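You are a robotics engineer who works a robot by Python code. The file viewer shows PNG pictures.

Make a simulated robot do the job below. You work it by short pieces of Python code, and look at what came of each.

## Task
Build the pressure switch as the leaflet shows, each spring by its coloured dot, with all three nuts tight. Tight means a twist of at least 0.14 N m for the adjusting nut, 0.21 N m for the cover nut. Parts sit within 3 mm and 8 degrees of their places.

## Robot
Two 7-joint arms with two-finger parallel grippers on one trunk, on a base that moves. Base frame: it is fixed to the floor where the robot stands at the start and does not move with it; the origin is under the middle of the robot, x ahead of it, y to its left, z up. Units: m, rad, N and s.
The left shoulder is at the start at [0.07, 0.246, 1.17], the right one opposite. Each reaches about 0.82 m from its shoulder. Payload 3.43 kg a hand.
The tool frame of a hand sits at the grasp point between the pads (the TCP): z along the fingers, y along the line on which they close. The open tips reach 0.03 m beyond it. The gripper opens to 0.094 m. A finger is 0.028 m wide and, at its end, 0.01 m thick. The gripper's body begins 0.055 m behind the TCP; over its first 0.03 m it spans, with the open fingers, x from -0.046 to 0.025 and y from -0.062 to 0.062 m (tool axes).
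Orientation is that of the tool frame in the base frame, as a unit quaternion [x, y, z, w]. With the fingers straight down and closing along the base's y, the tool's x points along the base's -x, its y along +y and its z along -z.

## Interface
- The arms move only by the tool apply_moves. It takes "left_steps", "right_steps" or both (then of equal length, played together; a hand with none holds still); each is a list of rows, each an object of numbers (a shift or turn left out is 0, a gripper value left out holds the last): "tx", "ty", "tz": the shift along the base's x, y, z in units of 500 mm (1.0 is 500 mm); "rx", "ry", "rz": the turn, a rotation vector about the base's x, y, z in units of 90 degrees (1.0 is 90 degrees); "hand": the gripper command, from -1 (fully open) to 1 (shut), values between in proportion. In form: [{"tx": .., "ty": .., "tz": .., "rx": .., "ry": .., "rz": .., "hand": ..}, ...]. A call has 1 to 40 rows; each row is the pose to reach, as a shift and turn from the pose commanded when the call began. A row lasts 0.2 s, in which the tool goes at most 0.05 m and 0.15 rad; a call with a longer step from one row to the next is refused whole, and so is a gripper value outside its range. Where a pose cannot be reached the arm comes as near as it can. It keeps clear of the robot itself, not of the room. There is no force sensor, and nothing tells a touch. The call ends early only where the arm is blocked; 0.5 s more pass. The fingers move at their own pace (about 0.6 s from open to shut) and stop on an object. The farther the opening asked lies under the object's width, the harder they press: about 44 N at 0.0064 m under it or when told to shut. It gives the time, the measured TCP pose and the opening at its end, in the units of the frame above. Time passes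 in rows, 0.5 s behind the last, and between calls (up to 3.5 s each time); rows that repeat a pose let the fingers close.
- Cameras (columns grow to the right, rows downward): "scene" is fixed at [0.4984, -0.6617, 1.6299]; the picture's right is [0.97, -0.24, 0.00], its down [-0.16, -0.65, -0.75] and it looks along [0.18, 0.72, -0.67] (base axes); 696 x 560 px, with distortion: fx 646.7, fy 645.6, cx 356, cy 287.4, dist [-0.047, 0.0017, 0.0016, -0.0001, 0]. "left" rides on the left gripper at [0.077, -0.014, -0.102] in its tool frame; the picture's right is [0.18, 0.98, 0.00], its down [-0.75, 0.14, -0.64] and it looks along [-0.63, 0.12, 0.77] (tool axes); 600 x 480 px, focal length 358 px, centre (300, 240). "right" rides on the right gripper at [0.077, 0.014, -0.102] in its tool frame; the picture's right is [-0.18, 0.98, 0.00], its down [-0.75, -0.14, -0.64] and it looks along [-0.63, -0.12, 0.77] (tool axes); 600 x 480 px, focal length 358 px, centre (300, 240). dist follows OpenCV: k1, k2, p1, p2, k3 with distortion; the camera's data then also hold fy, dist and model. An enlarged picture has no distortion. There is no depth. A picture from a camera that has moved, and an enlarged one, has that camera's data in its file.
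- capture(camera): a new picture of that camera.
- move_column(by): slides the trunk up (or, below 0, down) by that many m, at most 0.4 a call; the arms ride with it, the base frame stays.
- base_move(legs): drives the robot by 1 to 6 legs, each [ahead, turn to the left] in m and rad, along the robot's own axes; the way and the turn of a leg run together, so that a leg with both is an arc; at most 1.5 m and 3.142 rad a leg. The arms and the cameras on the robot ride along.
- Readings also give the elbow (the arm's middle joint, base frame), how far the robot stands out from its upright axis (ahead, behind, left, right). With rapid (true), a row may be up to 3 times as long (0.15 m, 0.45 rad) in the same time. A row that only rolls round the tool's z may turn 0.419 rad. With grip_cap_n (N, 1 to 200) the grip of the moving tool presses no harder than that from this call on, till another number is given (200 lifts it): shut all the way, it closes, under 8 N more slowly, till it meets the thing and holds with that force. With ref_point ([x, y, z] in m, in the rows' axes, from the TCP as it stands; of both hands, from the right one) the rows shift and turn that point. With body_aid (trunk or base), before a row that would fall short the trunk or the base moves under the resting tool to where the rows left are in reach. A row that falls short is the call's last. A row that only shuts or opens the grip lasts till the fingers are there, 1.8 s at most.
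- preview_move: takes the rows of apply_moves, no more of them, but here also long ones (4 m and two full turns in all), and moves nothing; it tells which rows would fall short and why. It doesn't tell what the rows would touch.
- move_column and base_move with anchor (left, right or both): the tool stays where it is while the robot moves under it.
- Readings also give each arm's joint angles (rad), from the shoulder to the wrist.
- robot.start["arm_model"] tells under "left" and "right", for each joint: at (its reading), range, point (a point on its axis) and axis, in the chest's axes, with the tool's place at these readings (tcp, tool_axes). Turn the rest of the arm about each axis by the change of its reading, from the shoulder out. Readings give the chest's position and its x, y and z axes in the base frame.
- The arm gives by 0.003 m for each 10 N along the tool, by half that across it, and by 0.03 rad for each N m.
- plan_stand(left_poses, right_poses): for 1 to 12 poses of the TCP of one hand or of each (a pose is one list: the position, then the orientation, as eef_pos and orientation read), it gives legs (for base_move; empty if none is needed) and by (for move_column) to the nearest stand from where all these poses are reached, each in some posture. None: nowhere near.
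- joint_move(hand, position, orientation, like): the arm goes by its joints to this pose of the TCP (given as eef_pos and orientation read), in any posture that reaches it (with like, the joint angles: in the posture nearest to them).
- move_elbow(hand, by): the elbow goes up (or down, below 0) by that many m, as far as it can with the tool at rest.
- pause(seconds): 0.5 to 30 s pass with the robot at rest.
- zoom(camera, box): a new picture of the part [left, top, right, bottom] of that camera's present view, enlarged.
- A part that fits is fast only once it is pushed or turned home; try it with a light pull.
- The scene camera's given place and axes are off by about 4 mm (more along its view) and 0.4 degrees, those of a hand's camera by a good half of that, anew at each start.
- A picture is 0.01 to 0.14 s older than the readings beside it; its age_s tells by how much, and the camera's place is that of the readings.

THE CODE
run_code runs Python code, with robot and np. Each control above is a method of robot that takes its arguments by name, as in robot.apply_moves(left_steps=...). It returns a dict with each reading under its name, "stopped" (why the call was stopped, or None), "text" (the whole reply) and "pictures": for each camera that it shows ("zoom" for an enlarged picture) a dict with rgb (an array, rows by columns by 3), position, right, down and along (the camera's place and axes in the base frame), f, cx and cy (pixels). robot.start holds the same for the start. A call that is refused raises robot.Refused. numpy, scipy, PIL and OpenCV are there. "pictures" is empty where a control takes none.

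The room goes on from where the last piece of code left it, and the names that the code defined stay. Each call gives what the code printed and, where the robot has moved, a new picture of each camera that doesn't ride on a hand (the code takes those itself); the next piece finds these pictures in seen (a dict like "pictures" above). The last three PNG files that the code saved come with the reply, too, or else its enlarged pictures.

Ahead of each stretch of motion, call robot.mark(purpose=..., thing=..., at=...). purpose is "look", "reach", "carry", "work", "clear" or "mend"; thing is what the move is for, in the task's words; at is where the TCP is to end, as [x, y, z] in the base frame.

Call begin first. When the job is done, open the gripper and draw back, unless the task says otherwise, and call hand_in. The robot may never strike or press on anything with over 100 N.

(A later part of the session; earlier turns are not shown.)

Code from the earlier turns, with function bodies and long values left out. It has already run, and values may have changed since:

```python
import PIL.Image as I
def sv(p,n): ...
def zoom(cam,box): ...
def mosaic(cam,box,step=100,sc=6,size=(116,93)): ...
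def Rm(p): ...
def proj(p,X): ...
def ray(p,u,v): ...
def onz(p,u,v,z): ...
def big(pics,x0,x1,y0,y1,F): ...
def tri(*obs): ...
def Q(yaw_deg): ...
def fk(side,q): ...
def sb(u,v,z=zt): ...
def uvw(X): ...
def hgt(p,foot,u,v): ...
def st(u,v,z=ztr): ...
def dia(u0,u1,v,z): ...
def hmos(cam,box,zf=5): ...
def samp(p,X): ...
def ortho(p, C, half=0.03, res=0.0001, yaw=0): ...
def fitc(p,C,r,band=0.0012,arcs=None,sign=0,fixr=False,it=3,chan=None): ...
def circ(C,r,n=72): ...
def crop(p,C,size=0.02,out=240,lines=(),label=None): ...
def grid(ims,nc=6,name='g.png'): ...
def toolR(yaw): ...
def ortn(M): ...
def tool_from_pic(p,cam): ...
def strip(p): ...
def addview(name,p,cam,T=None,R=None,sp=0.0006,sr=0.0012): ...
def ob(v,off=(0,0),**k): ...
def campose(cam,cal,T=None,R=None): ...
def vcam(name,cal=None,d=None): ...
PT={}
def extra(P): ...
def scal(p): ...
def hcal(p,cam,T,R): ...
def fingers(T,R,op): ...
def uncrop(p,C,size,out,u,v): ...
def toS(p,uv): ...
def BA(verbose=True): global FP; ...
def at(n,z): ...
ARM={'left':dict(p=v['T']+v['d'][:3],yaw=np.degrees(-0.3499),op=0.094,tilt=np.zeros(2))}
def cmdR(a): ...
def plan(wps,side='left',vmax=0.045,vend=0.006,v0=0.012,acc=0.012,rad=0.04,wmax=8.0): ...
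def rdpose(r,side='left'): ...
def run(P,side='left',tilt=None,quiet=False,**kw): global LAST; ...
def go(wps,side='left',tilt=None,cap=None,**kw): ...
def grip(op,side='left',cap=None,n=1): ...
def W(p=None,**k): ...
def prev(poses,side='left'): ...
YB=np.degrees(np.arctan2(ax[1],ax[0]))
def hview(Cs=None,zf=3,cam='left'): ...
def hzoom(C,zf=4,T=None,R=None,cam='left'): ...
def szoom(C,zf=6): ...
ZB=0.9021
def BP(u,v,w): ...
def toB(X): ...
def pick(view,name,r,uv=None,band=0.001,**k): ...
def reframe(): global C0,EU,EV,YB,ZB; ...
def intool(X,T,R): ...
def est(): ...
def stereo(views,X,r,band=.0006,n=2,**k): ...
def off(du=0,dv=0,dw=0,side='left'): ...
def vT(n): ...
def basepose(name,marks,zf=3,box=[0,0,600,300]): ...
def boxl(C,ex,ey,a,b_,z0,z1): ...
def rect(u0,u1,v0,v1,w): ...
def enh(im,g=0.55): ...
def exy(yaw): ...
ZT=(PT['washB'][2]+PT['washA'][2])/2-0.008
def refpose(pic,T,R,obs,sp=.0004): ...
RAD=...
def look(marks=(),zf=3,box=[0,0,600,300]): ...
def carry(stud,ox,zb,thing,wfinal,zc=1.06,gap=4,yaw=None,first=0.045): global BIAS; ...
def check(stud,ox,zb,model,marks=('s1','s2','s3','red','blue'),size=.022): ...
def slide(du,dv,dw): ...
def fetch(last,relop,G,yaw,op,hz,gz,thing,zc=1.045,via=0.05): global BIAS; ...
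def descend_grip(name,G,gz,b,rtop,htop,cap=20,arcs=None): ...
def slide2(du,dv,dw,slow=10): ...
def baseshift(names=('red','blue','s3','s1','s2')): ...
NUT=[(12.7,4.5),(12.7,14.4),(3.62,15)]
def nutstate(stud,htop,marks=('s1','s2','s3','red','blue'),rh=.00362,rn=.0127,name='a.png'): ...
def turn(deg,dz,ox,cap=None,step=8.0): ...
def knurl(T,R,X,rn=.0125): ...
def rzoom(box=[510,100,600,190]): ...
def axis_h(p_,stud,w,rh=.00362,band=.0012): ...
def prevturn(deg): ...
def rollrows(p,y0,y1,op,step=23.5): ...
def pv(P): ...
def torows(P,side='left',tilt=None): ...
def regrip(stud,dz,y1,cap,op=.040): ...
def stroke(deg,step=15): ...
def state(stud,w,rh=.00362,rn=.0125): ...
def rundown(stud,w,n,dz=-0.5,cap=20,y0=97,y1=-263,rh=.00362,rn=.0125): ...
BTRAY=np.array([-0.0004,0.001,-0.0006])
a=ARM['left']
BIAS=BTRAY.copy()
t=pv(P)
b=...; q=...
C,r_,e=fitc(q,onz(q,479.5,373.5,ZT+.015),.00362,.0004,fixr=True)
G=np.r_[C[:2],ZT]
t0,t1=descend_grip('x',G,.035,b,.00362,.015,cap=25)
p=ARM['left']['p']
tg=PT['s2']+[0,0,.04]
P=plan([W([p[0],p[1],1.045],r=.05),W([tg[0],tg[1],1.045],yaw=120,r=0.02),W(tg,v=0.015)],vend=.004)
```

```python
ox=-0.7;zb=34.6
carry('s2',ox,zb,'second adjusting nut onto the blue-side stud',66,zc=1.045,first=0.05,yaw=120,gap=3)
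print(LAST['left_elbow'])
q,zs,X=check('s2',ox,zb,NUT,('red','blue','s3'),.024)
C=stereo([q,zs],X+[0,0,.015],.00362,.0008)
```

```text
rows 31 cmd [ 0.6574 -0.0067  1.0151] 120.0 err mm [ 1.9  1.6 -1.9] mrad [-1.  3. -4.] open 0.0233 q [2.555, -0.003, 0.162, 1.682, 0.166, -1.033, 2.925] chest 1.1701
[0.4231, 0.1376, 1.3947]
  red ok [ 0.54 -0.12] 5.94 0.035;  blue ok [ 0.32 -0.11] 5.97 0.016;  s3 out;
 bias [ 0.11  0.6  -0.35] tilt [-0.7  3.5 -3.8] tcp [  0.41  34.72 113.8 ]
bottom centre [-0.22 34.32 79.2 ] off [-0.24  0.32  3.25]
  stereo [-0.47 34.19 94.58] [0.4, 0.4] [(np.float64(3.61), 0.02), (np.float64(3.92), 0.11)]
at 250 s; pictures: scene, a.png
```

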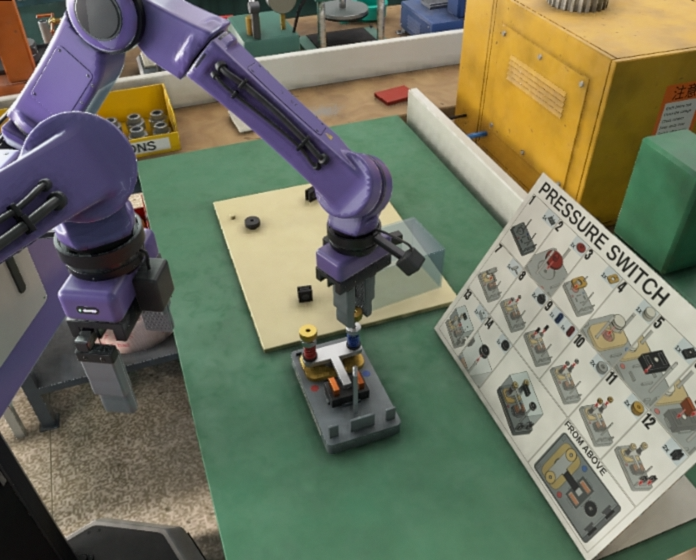

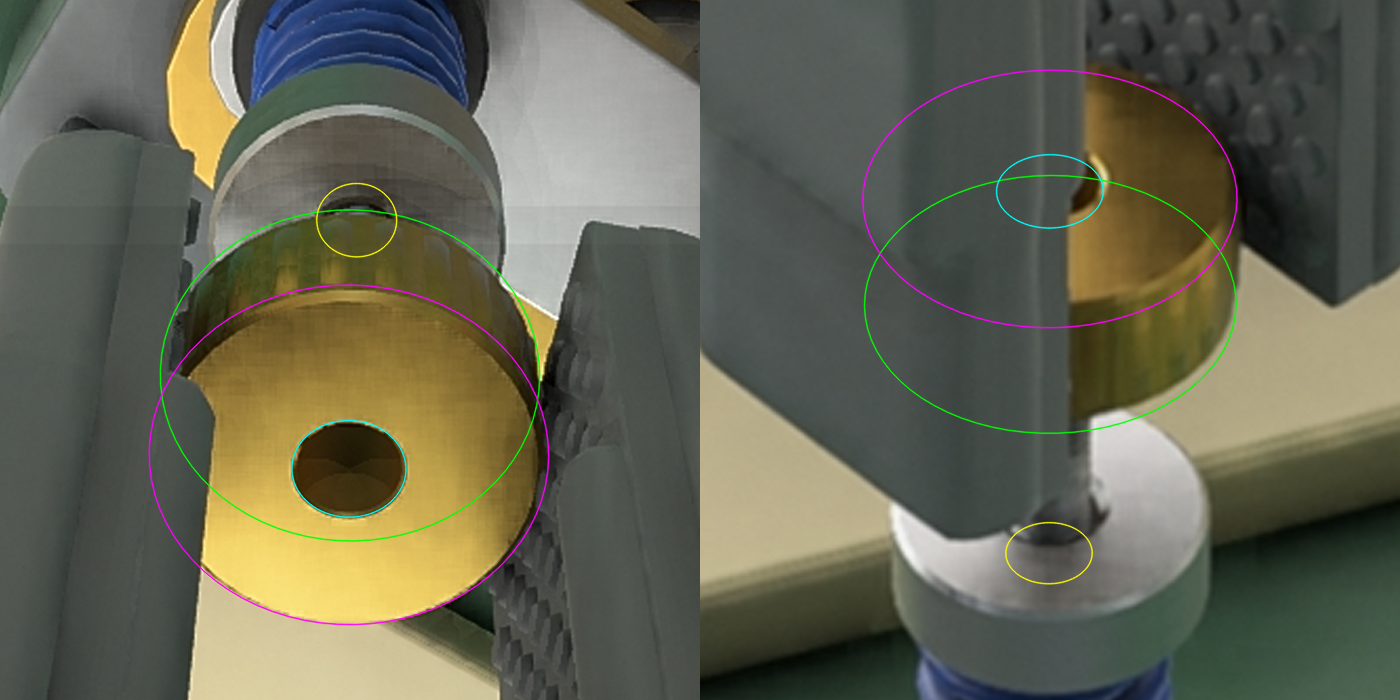

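```python
go([W(off(.4,-.35,-1.5),v=.002,r=.0005),W(off(.4,-.35,-11.2),v=.0025)],vend=.002,v0=.002)
q,zs,T,R,o=state('s2',84.9)
a=ARM['left'];print(pv(rollrows(a['p'],120,-263,0,15)))
```

```text
rows 5 cmd [ 0.6571 -0.0072  1.0039] 120.0 err mm [-0.3 -0.   3. ] mrad [-2.  4. -7.] open 0.0233 q [2.548, -0.108, 0.082, 1.688, 0.325, -1.0, 2.796] chest 1.1704
  s1 BAD [-1.53  0.29] 2.0 0.103;  s3 out;  red ok [ 0.68 -0.44] 5.92 0.036;  blue ok [ 0.14 -0.56] 5.94 0.029;
 bias [-0.26  0.78  0.55] tilt [-1.7  3.  -5.9] tcp [  0.59  34.03 103.49]
  top at w=84.12 lateral 0.28 e 0.019
  top at w=84.56 lateral 0.45 e 0.167
  in tool [-0.49  0.   19.38]
every row is in reach
at 252 s; pictures: scene, a.png, b.png
```

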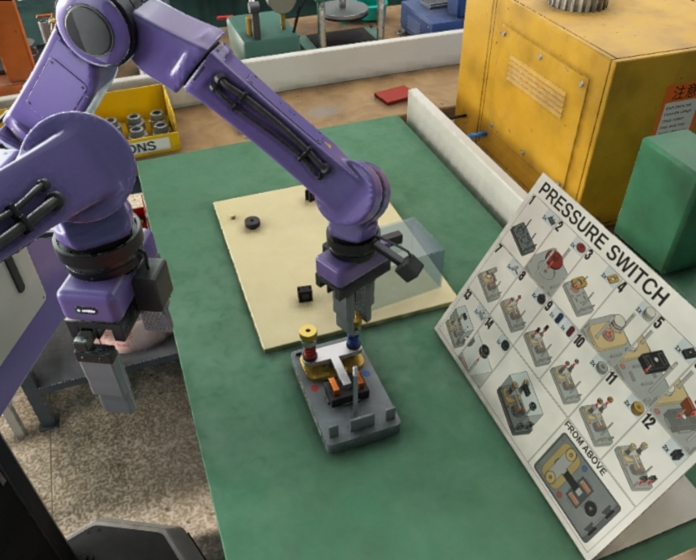

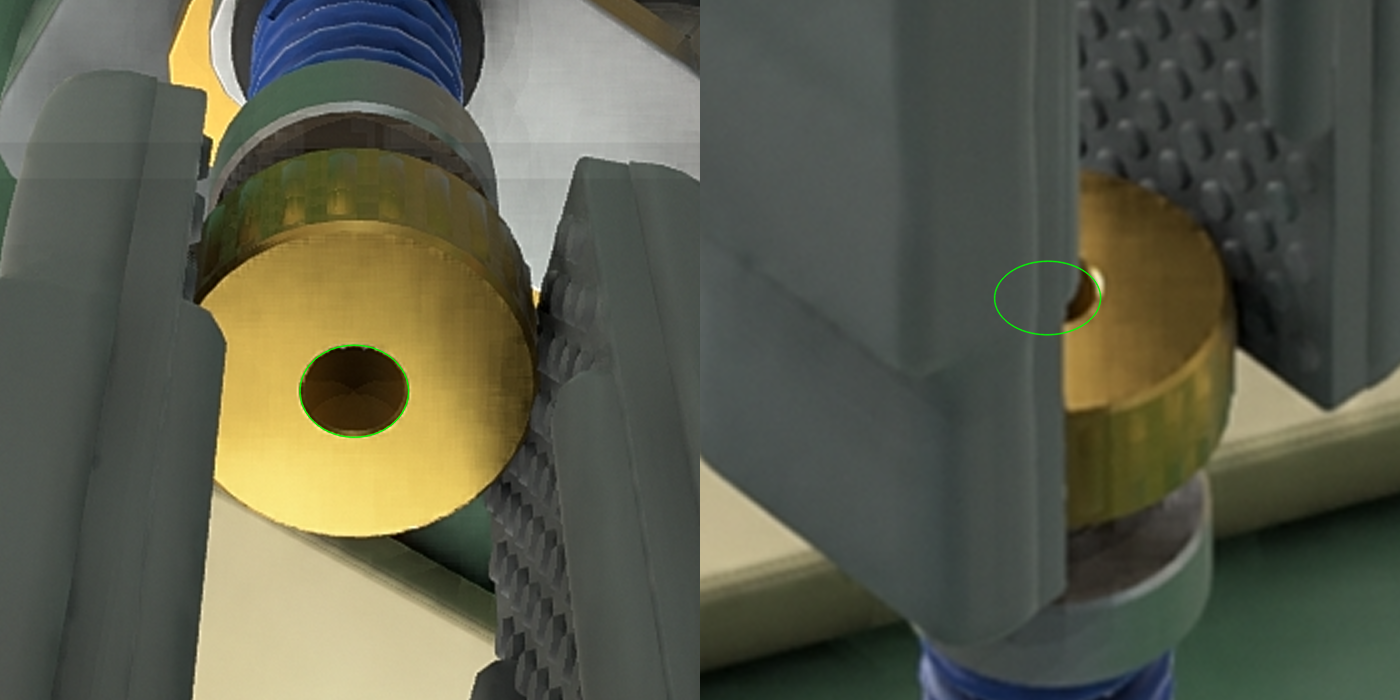

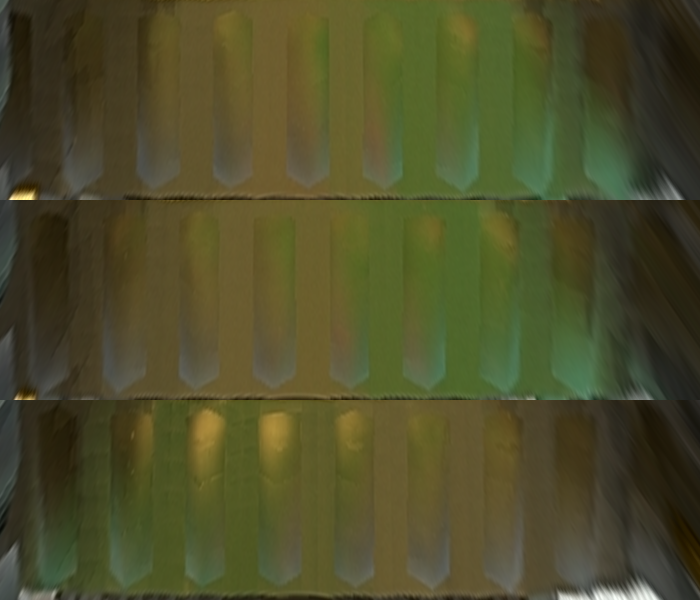

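```python
robot.mark(purpose='work',thing='second adjusting nut: turn clockwise until tight',at=(ARM['left']['p']-[0,0,.004]).tolist())
turn(-338,-0.9,-0.55,step=8.46)
q,zs,T,R,o=state('s2',83.9);print(LAST['left_elbow'],axis_h(rzoom([510,130,600,220]),'s2',83.9))
sv(rzoom([510,130,600,220]),'c.png')
```

```text
rows 40 cmd [ 0.6573 -0.007   1.003 ] -218.0 err mm [-0.7  1.7  0.3] mrad [-1. -2. -3.] open 0.0233 q [1.906, 0.75, 1.213, 1.691, -0.822, -1.705, -2.056] chest 1.1713
  s1 BAD [-0.41 -0.76] 2.11 0.127;  s3 out;  red ok [0.99 0.11] 5.91 0.016;  blue ok [ 0.31 -0.03] 5.93 0.034;
 bias [-0.45  0.57  0.31] tilt [-1.   0.1 -0.8] tcp [  0.65  33.99 102.35]
  top at w=83.16 lateral 0.43 e 0.026
  top at w=82.98 lateral 0.30 e 0.255
  in tool [-0.37 -0.05 19.2 ]
[0.5202, 0.2958, 1.2372] (np.float64(82.76), np.float64(2.0), 0.159)
at 260 s; pictures: scene, a.png, b.png, c.png
```

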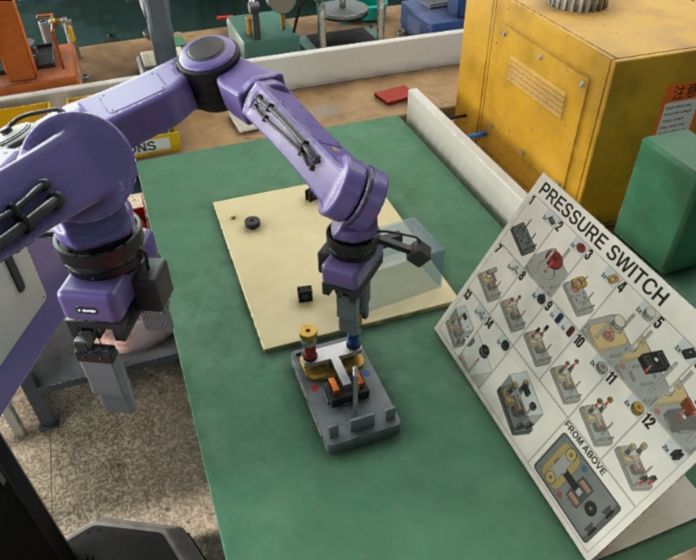

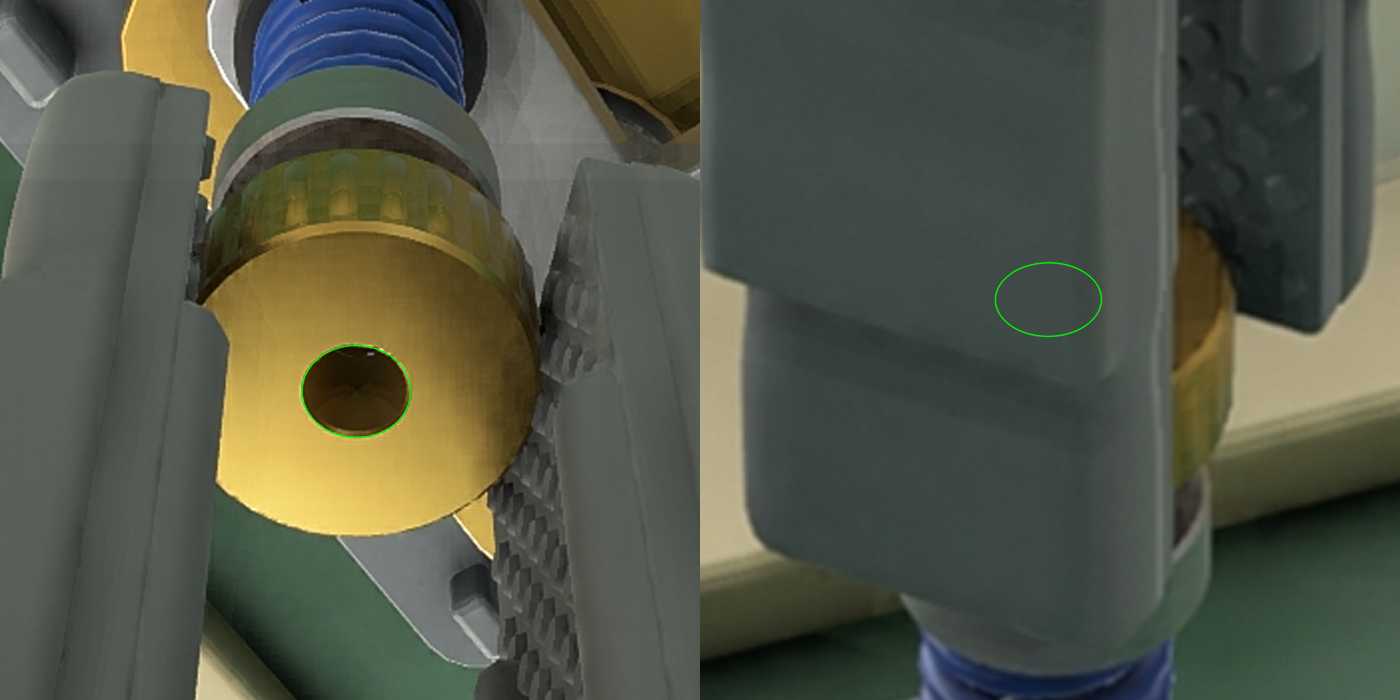

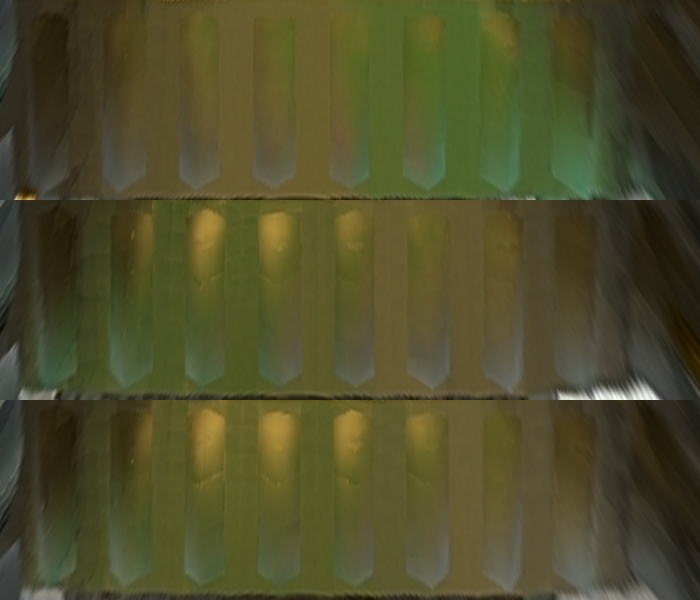

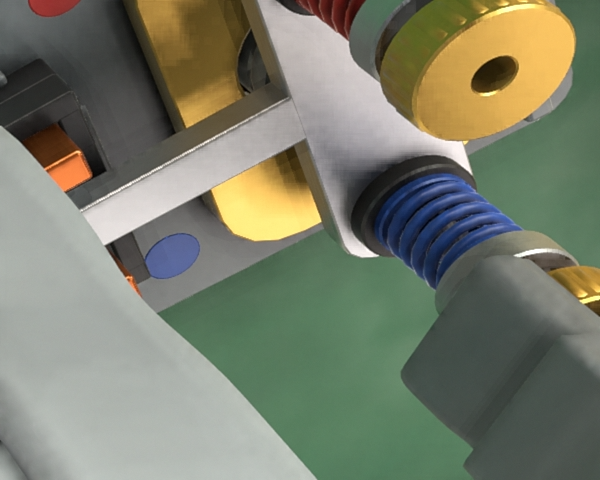

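```python
RAD.pop('s1');RAD.pop('s2')
def nutstate(stud,htop,marks=('s3','red','blue'),rh=.00362,rn=.0127,name='a.png'):
    q,T,R=look([m for m in marks if m!=stud])
    X=np.r_[PT[stud][:2],ZB+htop/1000];zs=szoom(X);out=[]
    for p_ in (q,zs):
        C,r_,e=fitc(p_,X,rh,.0014,fixr=True)
        d=ray(p_,*proj(p_,C)[0]);o=p_['position'];t=((X-o)[:2]@d[:2])/(d[:2]@d[:2]);Y=o+t*d
        print('  top at w=%.2f lateral %.2f e %.3f'%(toB(Y)[2],np.linalg.norm((Y-X)[:2])*1000,e));out.append(Y)
    print('  in tool',intool(out[0],T,R).round(2))
    m=[circ(out[0],rh)]
    grid([crop(p_,X-[0,0,.006],.024,700,m) for p_ in (q,zs)],2,name);return q,zs,T,R,out
a=ARM['left'];print(pv(rollrows(a['p'],a['yaw'],114,.04)))
regrip('s2',-1.5,114,25);t=pv(rollrows(a['p'],114,-263,0,15));print(t);assert t.startswith('every')
stroke(-377);q,zs,T,R,o=state('s2',82.9);w=toB(o[1])[2];assert abs(w-82.9)<.25
regrip('s2',-1.0,114,25);t=pv(rollrows(a['p'],114,-263,0,15));print(t);assert t.startswith('every')
stroke(-377);q,zs,T,R,o=state('s2',81.85);baseshift(('red','blue','s3'));
```

```text
every row is in reach
rows 18 cmd [ 0.6567 -0.006   1.0015] 114.0 err mm [ 0.5  1.1 -0. ] mrad [-2.  4. -1.] open 0.0406 q [2.545, -0.08, 0.101, 1.696, 0.279, -0.986, 2.719] chest 1.1691
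rows 1 cmd [ 0.6567 -0.006   1.0015] 114.0 err mm [ 0.6  0.7 -0.3] mrad [-2.  4. -0.] open 0.0238 q [2.543, -0.082, 0.101, 1.695, 0.279, -0.986, 2.721] chest 1.1691
every row is in reach
rows 27 cmd [ 0.6567 -0.006   1.0015] -263.0 err mm [-0.2  0.7 -1.2] mrad [-1.  1.  4.] open 0.0238 q [1.806, 0.773, 1.332, 1.693, -0.853, -1.787, -2.789] chest 1.1693
  s3 out;  red ok [-0.14 -0.49] 5.97 0.031;  blue ok [ 0.04 -0.43] 6.01 0.001;
 bias [-0.1   0.94 -1.01] tilt [1.8 3.1 2. ] tcp [-0.75 33.89 99.54]
  top at w=83.17 lateral 0.25 e 0.042
  top at w=82.87 lateral 0.08 e 0.021
  in tool [ 0.84  0.09 16.36]
rows 20 cmd [ 0.6567 -0.006   1.0005] 114.0 err mm [-1.5  0.  -0.9] mrad [ 0.  0. -3.] open 0.0396 q [2.541, -0.075, 0.108, 1.7, 0.26, -0.977, 2.728] chest 1.1696
rows 1 cmd [ 0.6567 -0.006   1.0005] 114.0 err mm [-1.1  0.  -1.2] mrad [ 0.  0. -3.] open 0.0241 q [2.539, -0.075, 0.106, 1.698, 0.262, -0.977, 2.728] chest 1.1696
every row is in reach
rows 27 cmd [ 0.6567 -0.006   1.0005] -263.0 err mm [ 1.4  1.7 -2.5] mrad [ 1.  4. -2.] open 0.0239 q [1.785, 0.777, 1.351, 1.695, -0.866, -1.796, -2.784] chest 1.1716
  s3 out;  red ok [-0.2  -0.17] 5.99 0.014;  blue ok [ 0.08 -0.12] 6.01 0.002;
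 bias [ 0.01  0.86 -1.59] tilt [ 2.4  2.8 -0. ] tcp [-0.64 33.99 97.96]
  top at w=82.09 lateral 0.10 e 0.033
  top at w=81.85 lateral 0.10 e 0.021
  in tool [ 0.72  0.05 15.86]
red [ 0.04 -0.02] 6.02 0.02; blue [-0.09 -0.02] 6.08 0.02; s3 [-0.06 -0.06] 2.04 0.05;
at 286 s; pictures: scene, a.png, b.png
```

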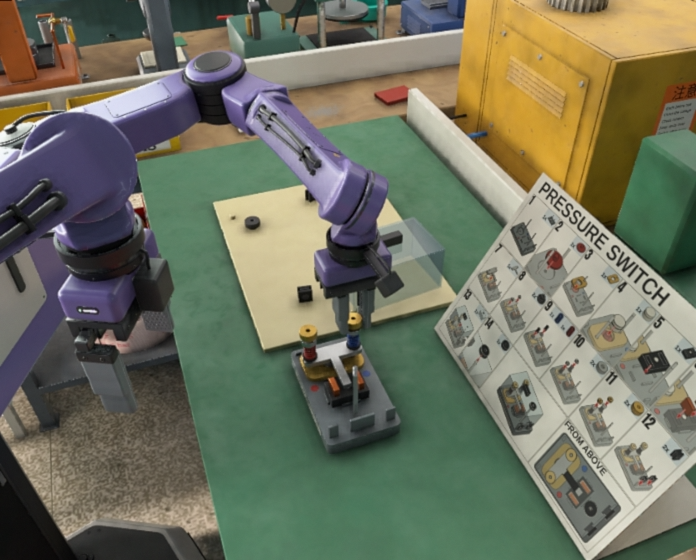

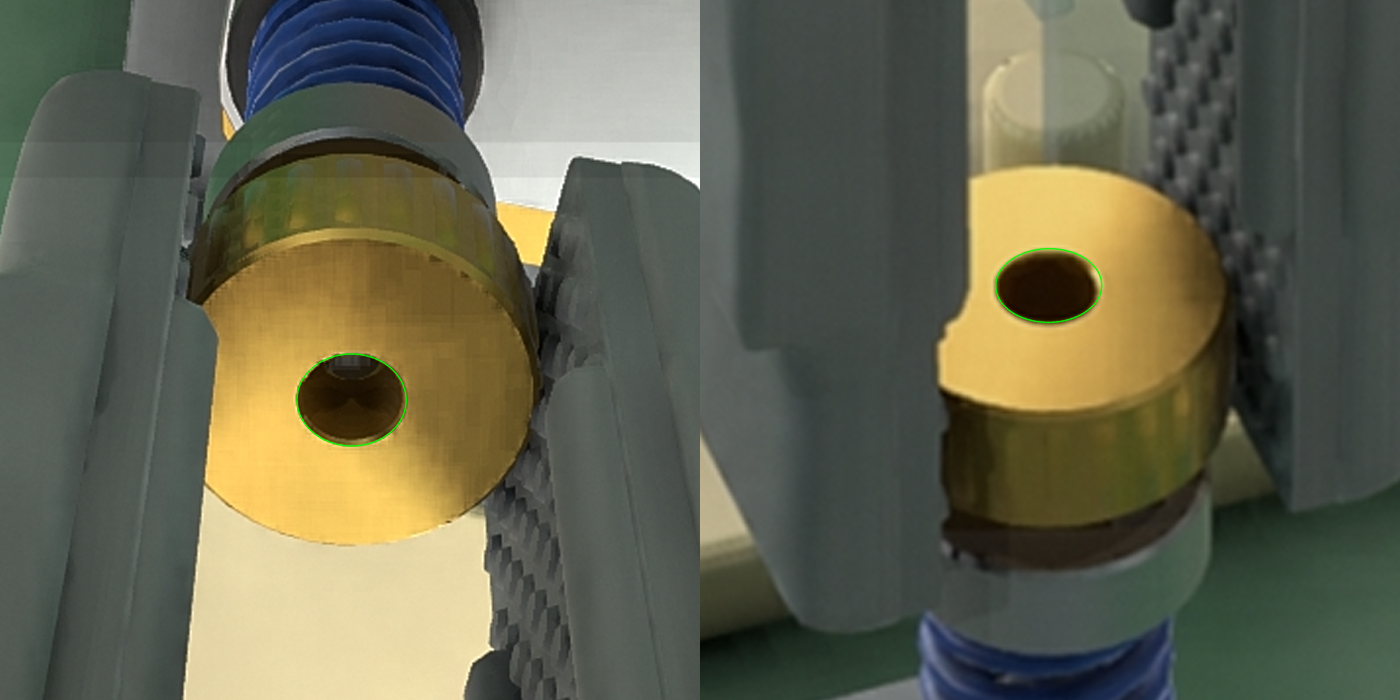

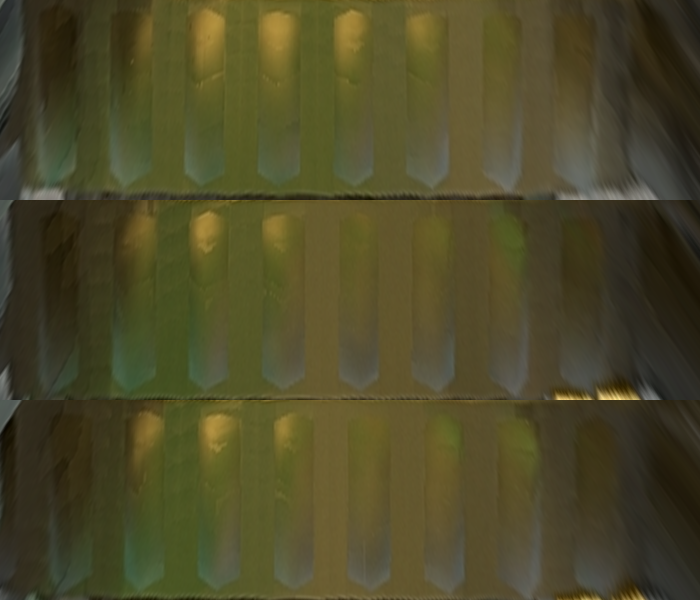

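```python
regrip('s2',-0.5,114,34)
a=ARM['left'];p=a['p'].copy()
P=rollrows(p,114,-210,0,15)+[[*p,y,0] for y in (-218,-226,-234,-242,-249,-256)]
t=pv(P);print(t);assert t.startswith('every')
run(P);q,zs,T,R,o=state('s2',80.9)
run([[*p,y,0] for y in (-259.5,-263)]);q,zs,T,R,o=state('s2',80.9);baseshift(('red','blue','s3'));
```

```text
rows 20 cmd [ 0.6567 -0.006   1.    ] 114.0 err mm [-0.1  0.8 -0.8] mrad [1. 4. 1.] open 0.0401 q [2.538, -0.073, 0.11, 1.695, 0.26, -0.983, 2.733] chest 1.1694
rows 1 cmd [ 0.6567 -0.006   1.    ] 114.0 err mm [ 0.2  0.7 -1.2] mrad [1. 4. 1.] open 0.0237 q [2.536, -0.073, 0.108, 1.693, 0.26, -0.983, 2.733] chest 1.1695
every row is in reach
rows 29 cmd [ 0.6567 -0.006   1.    ] -256.0 err mm [-0.7  0.  -1.5] mrad [3. 0. 7.] open 0.0238 q [1.806, 0.773, 1.325, 1.696, -0.864, -1.775, -2.663] chest 1.1719
  s3 out;  red ok [-0.05 -0.13] 5.97 0.029;  blue ok [ 0.08 -0.03] 6.0 0.03;
 bias [-0.13  0.39 -1.29] tilt [ 1.1 -0.4  8.6] tcp [-0.2  33.8  97.75]
  top at w=81.09 lateral 0.24 e 0.021
  top at w=80.85 lateral 0.11 e 0.064
  in tool [ 0.3   0.07 16.66]
rows 2 cmd [ 0.6567 -0.006   1.    ] -263.0 err mm [-0.7  0.3 -1.2] mrad [1. 4. 1.] open 0.0237 q [1.794, 0.775, 1.34, 1.695, -0.862, -1.789, -2.784] chest 1.1719
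  s3 out;  red ok [-0.6   0.02] 5.98 0.015;  blue ok [-0.43 -0.11] 5.99 0.002;
 bias [ 0.07  0.63 -1.13] tilt [2.5 3.7 4.8] tcp [-0.41 34.02 97.92]
  top at w=80.78 lateral 0.14 e 0.020
  top at w=80.88 lateral 0.06 e 0.056
  in tool [ 0.5   0.1  17.13]
red [ 0.03 -0.01] 6.02 0.02; blue [-0.09 -0.01] 6.08 0.02; s3 [-0.09 -0.07] 2.03 0.04;
at 300 s; pictures: scene, a.png, b.png
```

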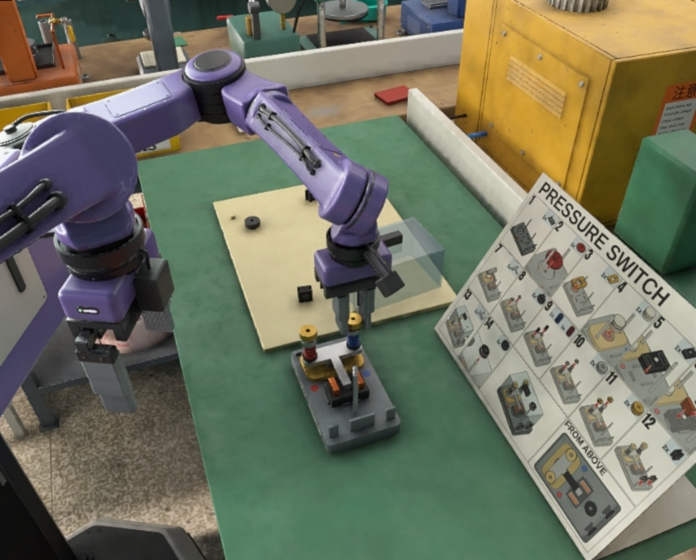

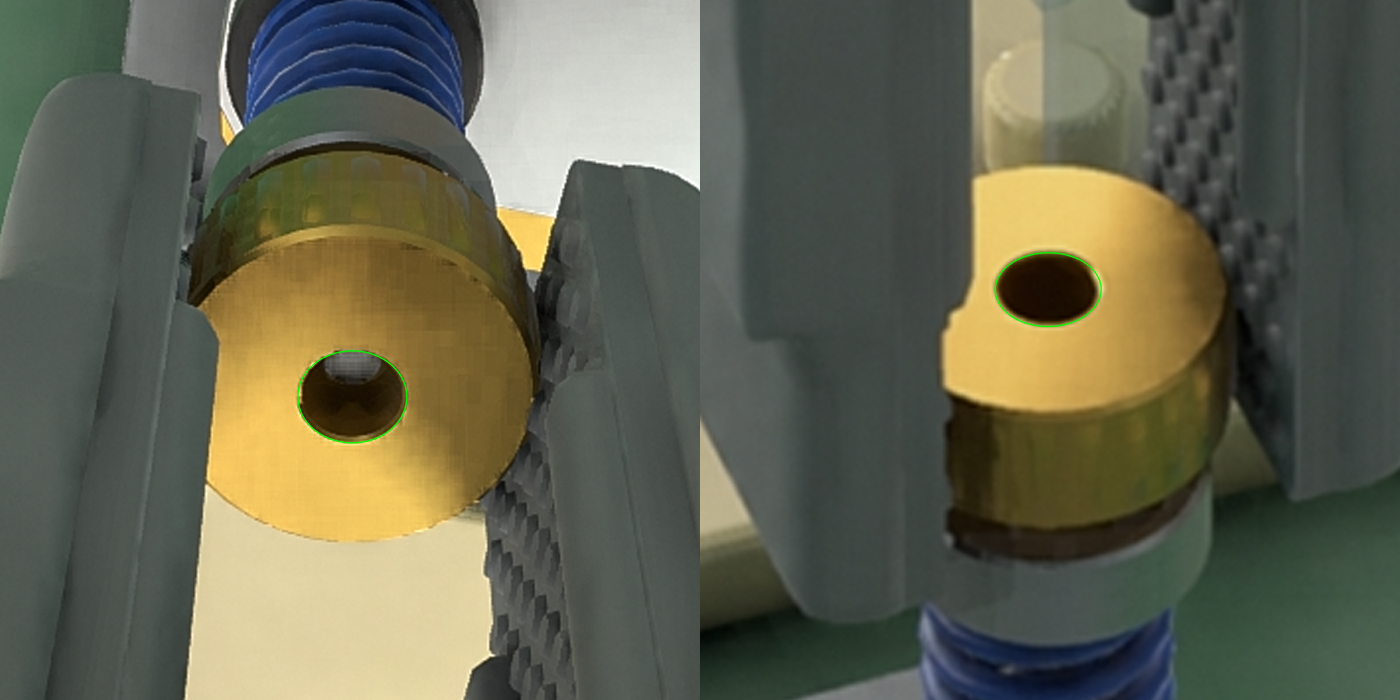

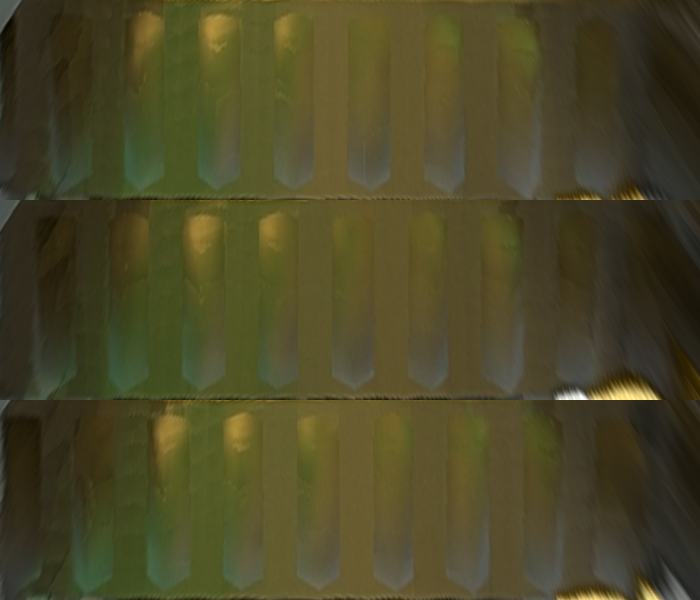

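```python
qq=q
I.fromarray(np.vstack([ortho(p_,BP(126,0,24),0.055,0.0001,YB+90)[400:750] for p_ in (vcam('S'),qq,vcam('L9'),vcam('L17'),vcam('L5'))])).save('a.png')
ims=[ortho(vcam(n),[0.611,0.152,ZT+.024],0.025,0.0001,0) for n in ('L0','L5','S')]+[ortho(vcam(n),[0.68,0.448,ZT+.024],0.025,0.0001,0) for n in ('L0','L1','S')]
grid(ims,3,'b.png')
```

```text
at 300 s; pictures: a.png, b.png
```

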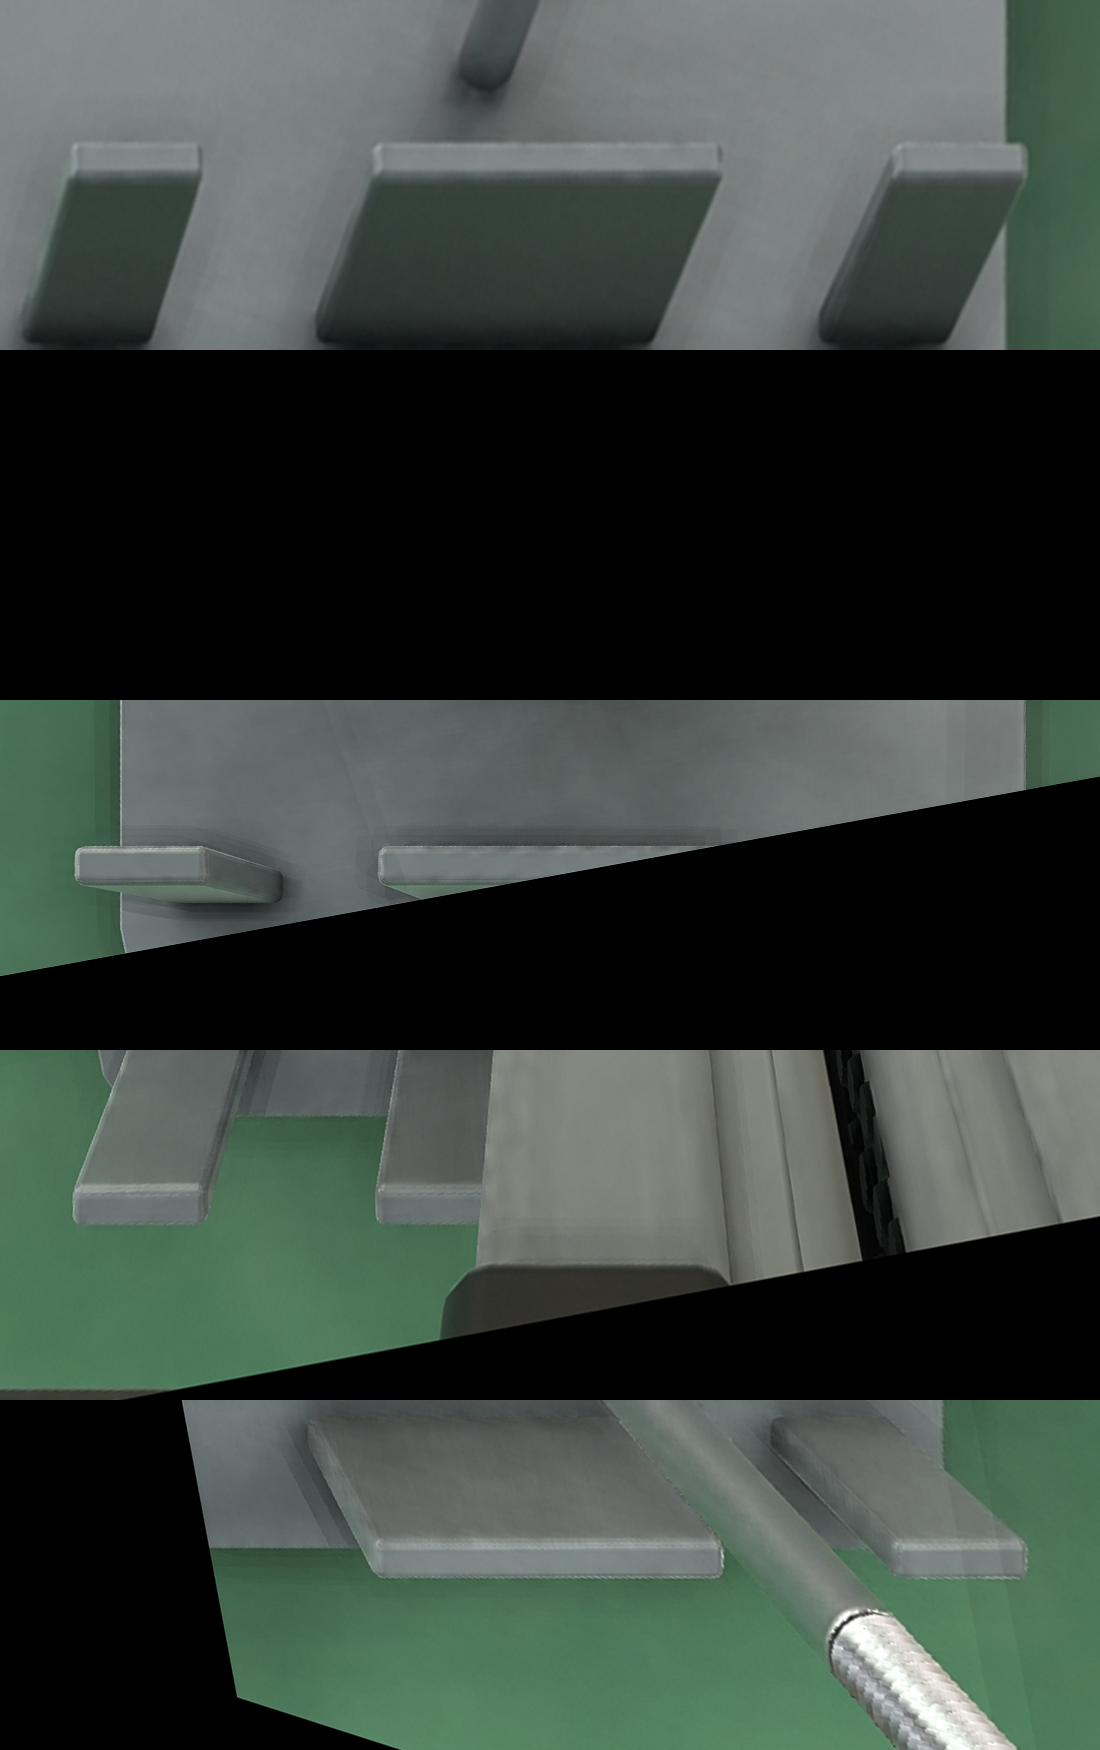

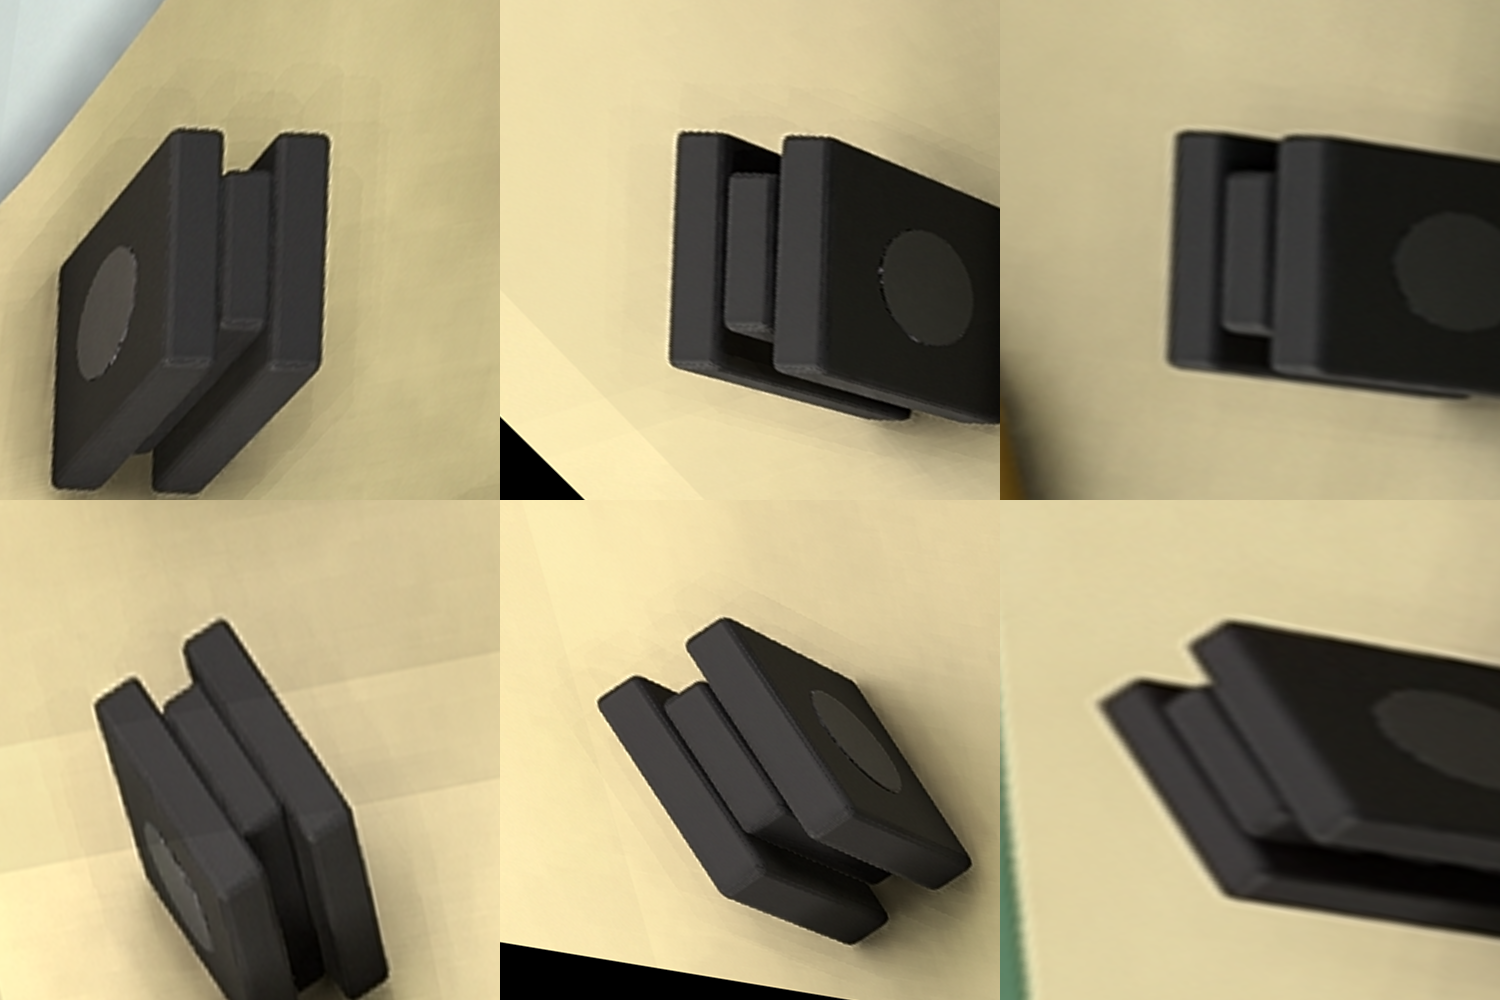

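```python
G=np.array([0.611,0.1523,ZT]);BTRAY=np.array([-0.0003,0.0006,-0.0008])
a=ARM['left'];p=a['p'].copy()
robot.mark(purpose='clear',thing='second adjusting nut',at=[p[0],p[1],1.035])
run([[*p,a['yaw'],0.04]])
q,T,R=look(['red','blue'])
BIAS=BTRAY.copy()
P=plan([W([p[0],p[1],1.04],yaw=a['yaw']+5,r=0.012),W([G[0],G[1]-.012,1.035],op=0.030,yaw=-185,r=0.025),W(G+[0,0,.068]-BIAS,yaw=-182.4,v=.03)])
t=pv(P);print(len(P),t);assert t.startswith('every')
robot.mark(purpose='reach',thing='first grommet',at=(G+[0,0,.046]).tolist())
run(P);print(LAST['left_elbow'])
q,T,R=look([],4,[180,70,420,240]);b=T-ARM['left']['p']
I.fromarray(enh(ortho(q,G+[0,0,.024],0.025,0.0001,-182.4),.7)).save('a.png')
zs=szoom(BP(0,0,60));sv(zs,'b.png');print(axis_h(zs,'s1',80.9),axis_h(zs,'s2',80.9))
```

```text
rows 1 cmd [ 0.6567 -0.006   1.    ] -263.0 err mm [-0.2  1.7 -0.9] mrad [ 1.  4. -2.] open 0.0396 q [1.794, 0.775, 1.34, 1.696, -0.864, -1.787, -2.791] chest 1.1719
  red ok [-0.22 -0.49] 5.96 0.032;  blue ok [-0.2  -0.49] 5.99 0.029;
 bias [-0.16  1.03 -1.02] tilt [ 1.3  2.4 -1.3] tcp [-0.83 33.85 98.03]
14 every row is in reach
rows 14 cmd [0.6113 0.1517 0.9589] -182.4 err mm [ 0.5  0.8 -1. ] mrad [-4.  4. -4.] open 0.0297 q [2.051, 1.318, 0.986, 2.096, -1.009, -1.693, -1.581] chest 1.1692
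[0.434, 0.4337, 1.1973]

 bias [-0.44  0.67 -0.81] tilt [-3.3  4.6 -2.1] tcp [-162.42    6.71   57.13]
(np.float64(80.86), np.float64(0.06), 0.047) (np.float64(80.85), np.float64(0.03), 0.038)
at 304 s; pictures: scene, a.png, b.png
```

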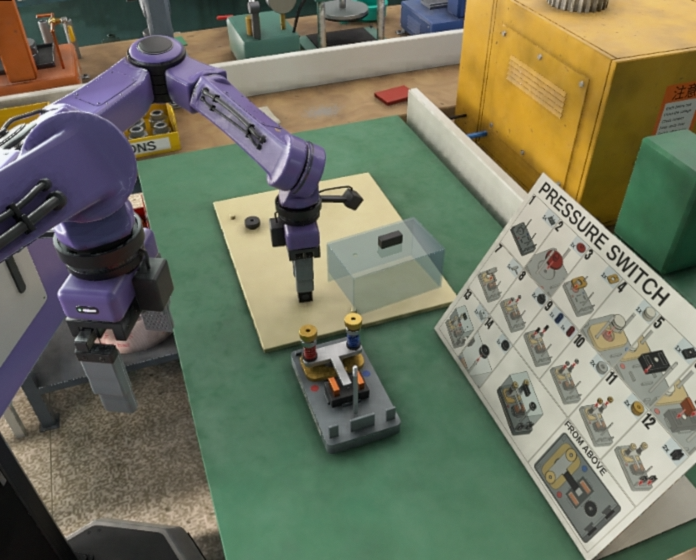

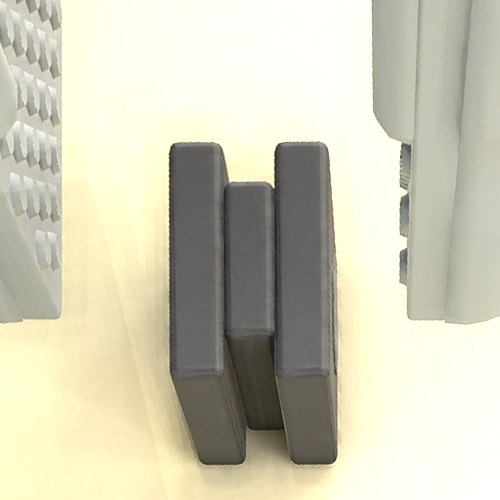

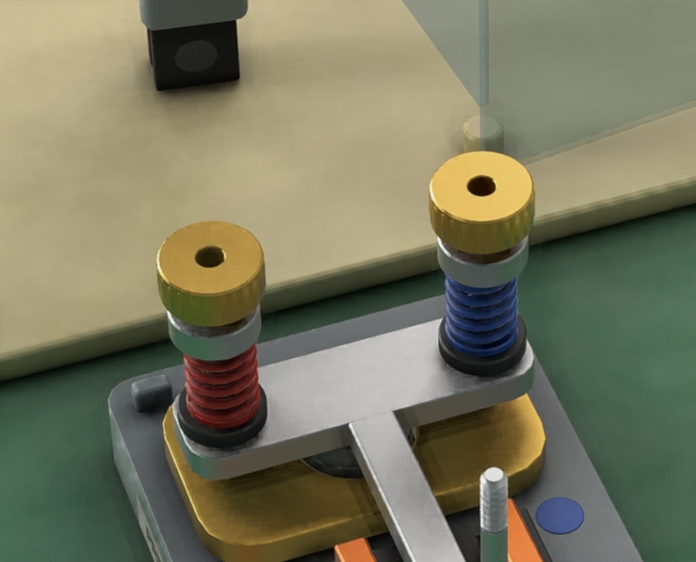

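```python
import inspect
import os
print([f for f in os.listdir('.') if f.endswith('.png')])
s=robot.capture(camera='scene')['pictures']['scene'];sv(s,'s.png')
l=robot.capture(camera='left')['pictures']['left'];sv(l,'l.png')
```

```text
['l1.png', 'l2.png', 'a.png', 'l3.png', 'c.png', 'h.png', 'z3.png', 'z1.png', 'z2.png', 't1.png', 'b.png']
at 304 s; pictures: s.png, l.png
```

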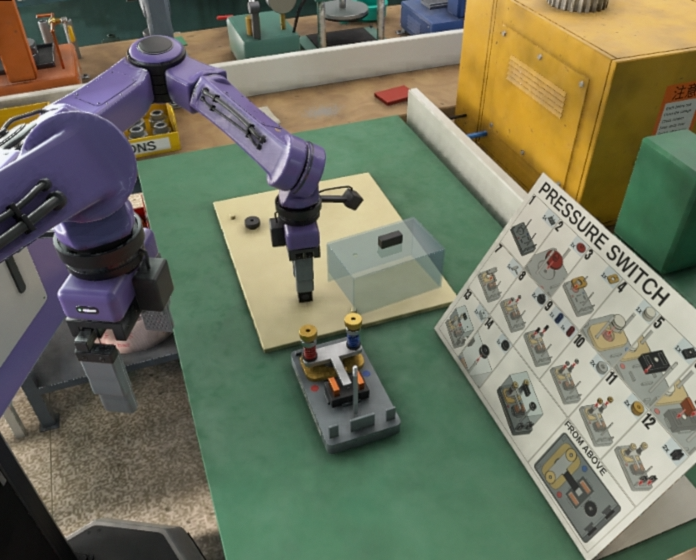

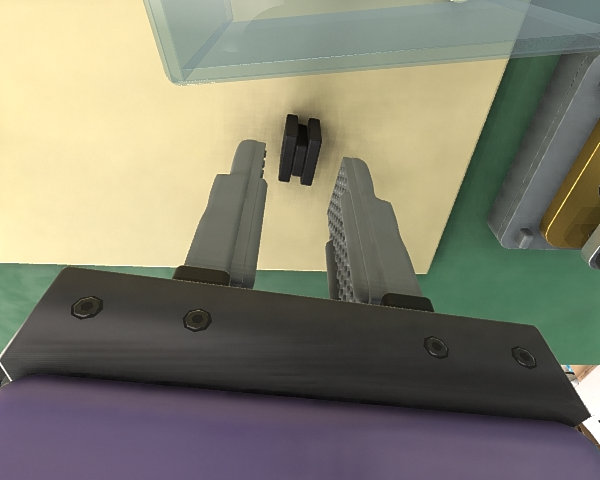

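```python
z1=zoom('scene',[580,400,696,510]);z2=zoom('scene',[430,280,560,450]);z3=szoom(BP(110,0,15))
sv(z1,'z1.png');sv(z2,'z2.png');sv(z3,'z3.png')
```

```text
at 304 s; pictures: z1.png, z2.png, z3.png
```

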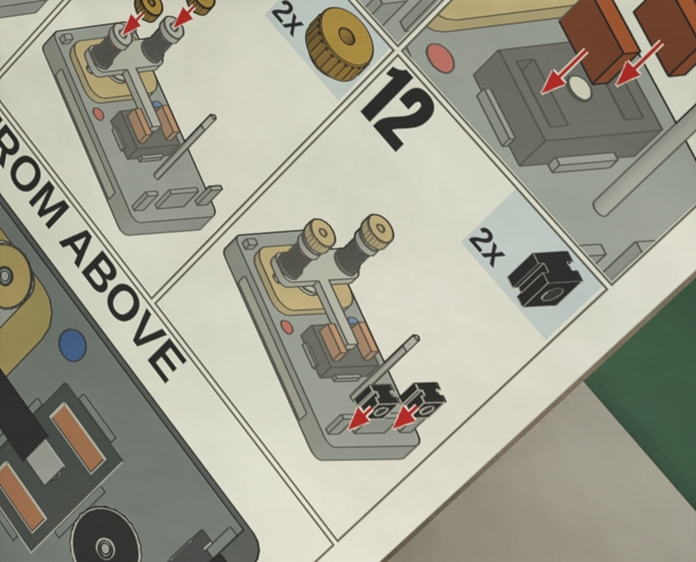

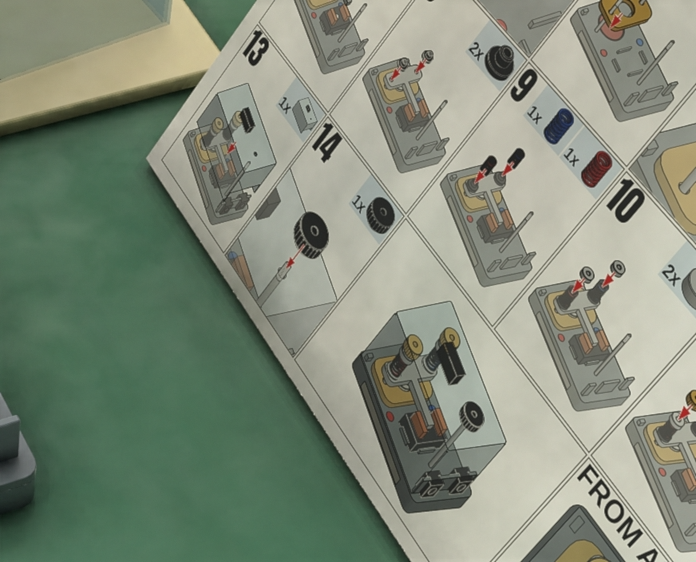

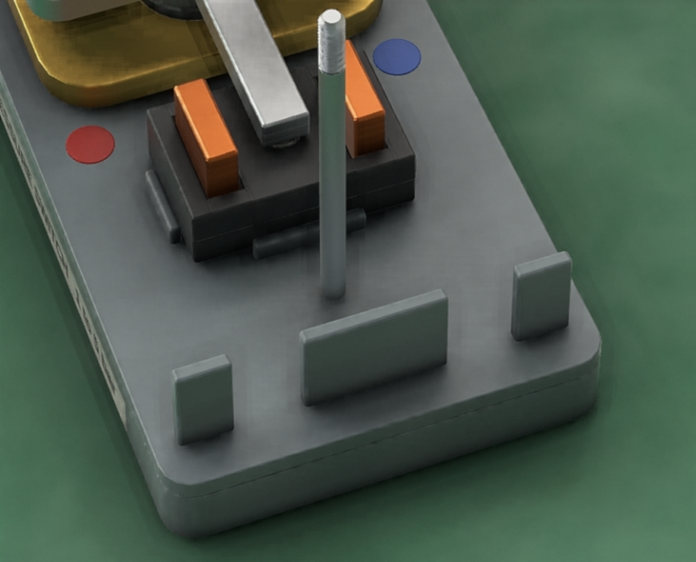

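```python
yw=ARM['left']['yaw'];GB=G-0.001*exy(yw)[0]
bb=np.array([-0.0004,0.00065,-0.0008])
robot.mark(purpose='reach',thing='first grommet',at=(GB+[0,0,.046]).tolist())
go([W(GB+[0,0,.046]-bb,v=.012)],vend=.004)
q,T,R=look([],4,[220,80,380,230])
def gmodel(C,yaw,h):
    ex,ey=exy(yaw)
    pts=[(12,7.7),(12,2.65),(8,2.65),(8,-2.65),(12,-2.65),(12,-7.7),(-12,-7.7),(-12,-2.65),(-8,-2.65),(-8,2.65),(-12,2.65),(-12,7.7),(12,7.7)]
    return np.array([np.array(C)+(a*ex+b_*ey)/1000+[0,0,h/1000] for a,b_ in pts])
q0=q
grip(0,cap=20)
q2=hzoom(GB+[0,0,.014],4,T,R)
grid([crop(p_,GB+[0,0,.016],.022,700,[gmodel(GB,yw,24),gmodel(GB,yw,0)]) for p_ in (q0,q2,szoom(GB))],3,'b.png')
print(intool(GB,T,R))
```

```text
rows 3 cmd [0.6124 0.1516 0.9369] -182.4 err mm [ 0.3  0.5 -0.4] mrad [-4.  4. -4.] open 0.0297 q [2.009, 1.304, 0.963, 2.082, -1.072, -1.621, -1.609] chest 1.1692

 bias [-0.37  0.66 -0.69] tilt [-3.   4.5 -2. ] tcp [-162.19    7.86   35.25]
rows 1 cmd [0.6124 0.1516 0.9369] -182.4 err mm [-1.   0.5 -1.1] mrad [-4.  4. -4.] open 0.0154 q [2.011, 1.304, 0.963, 2.08, -1.07, -1.621, -1.611] chest 1.1692
[ 0.1723 -0.1387 46.1061]
at 307 s; pictures: scene
```

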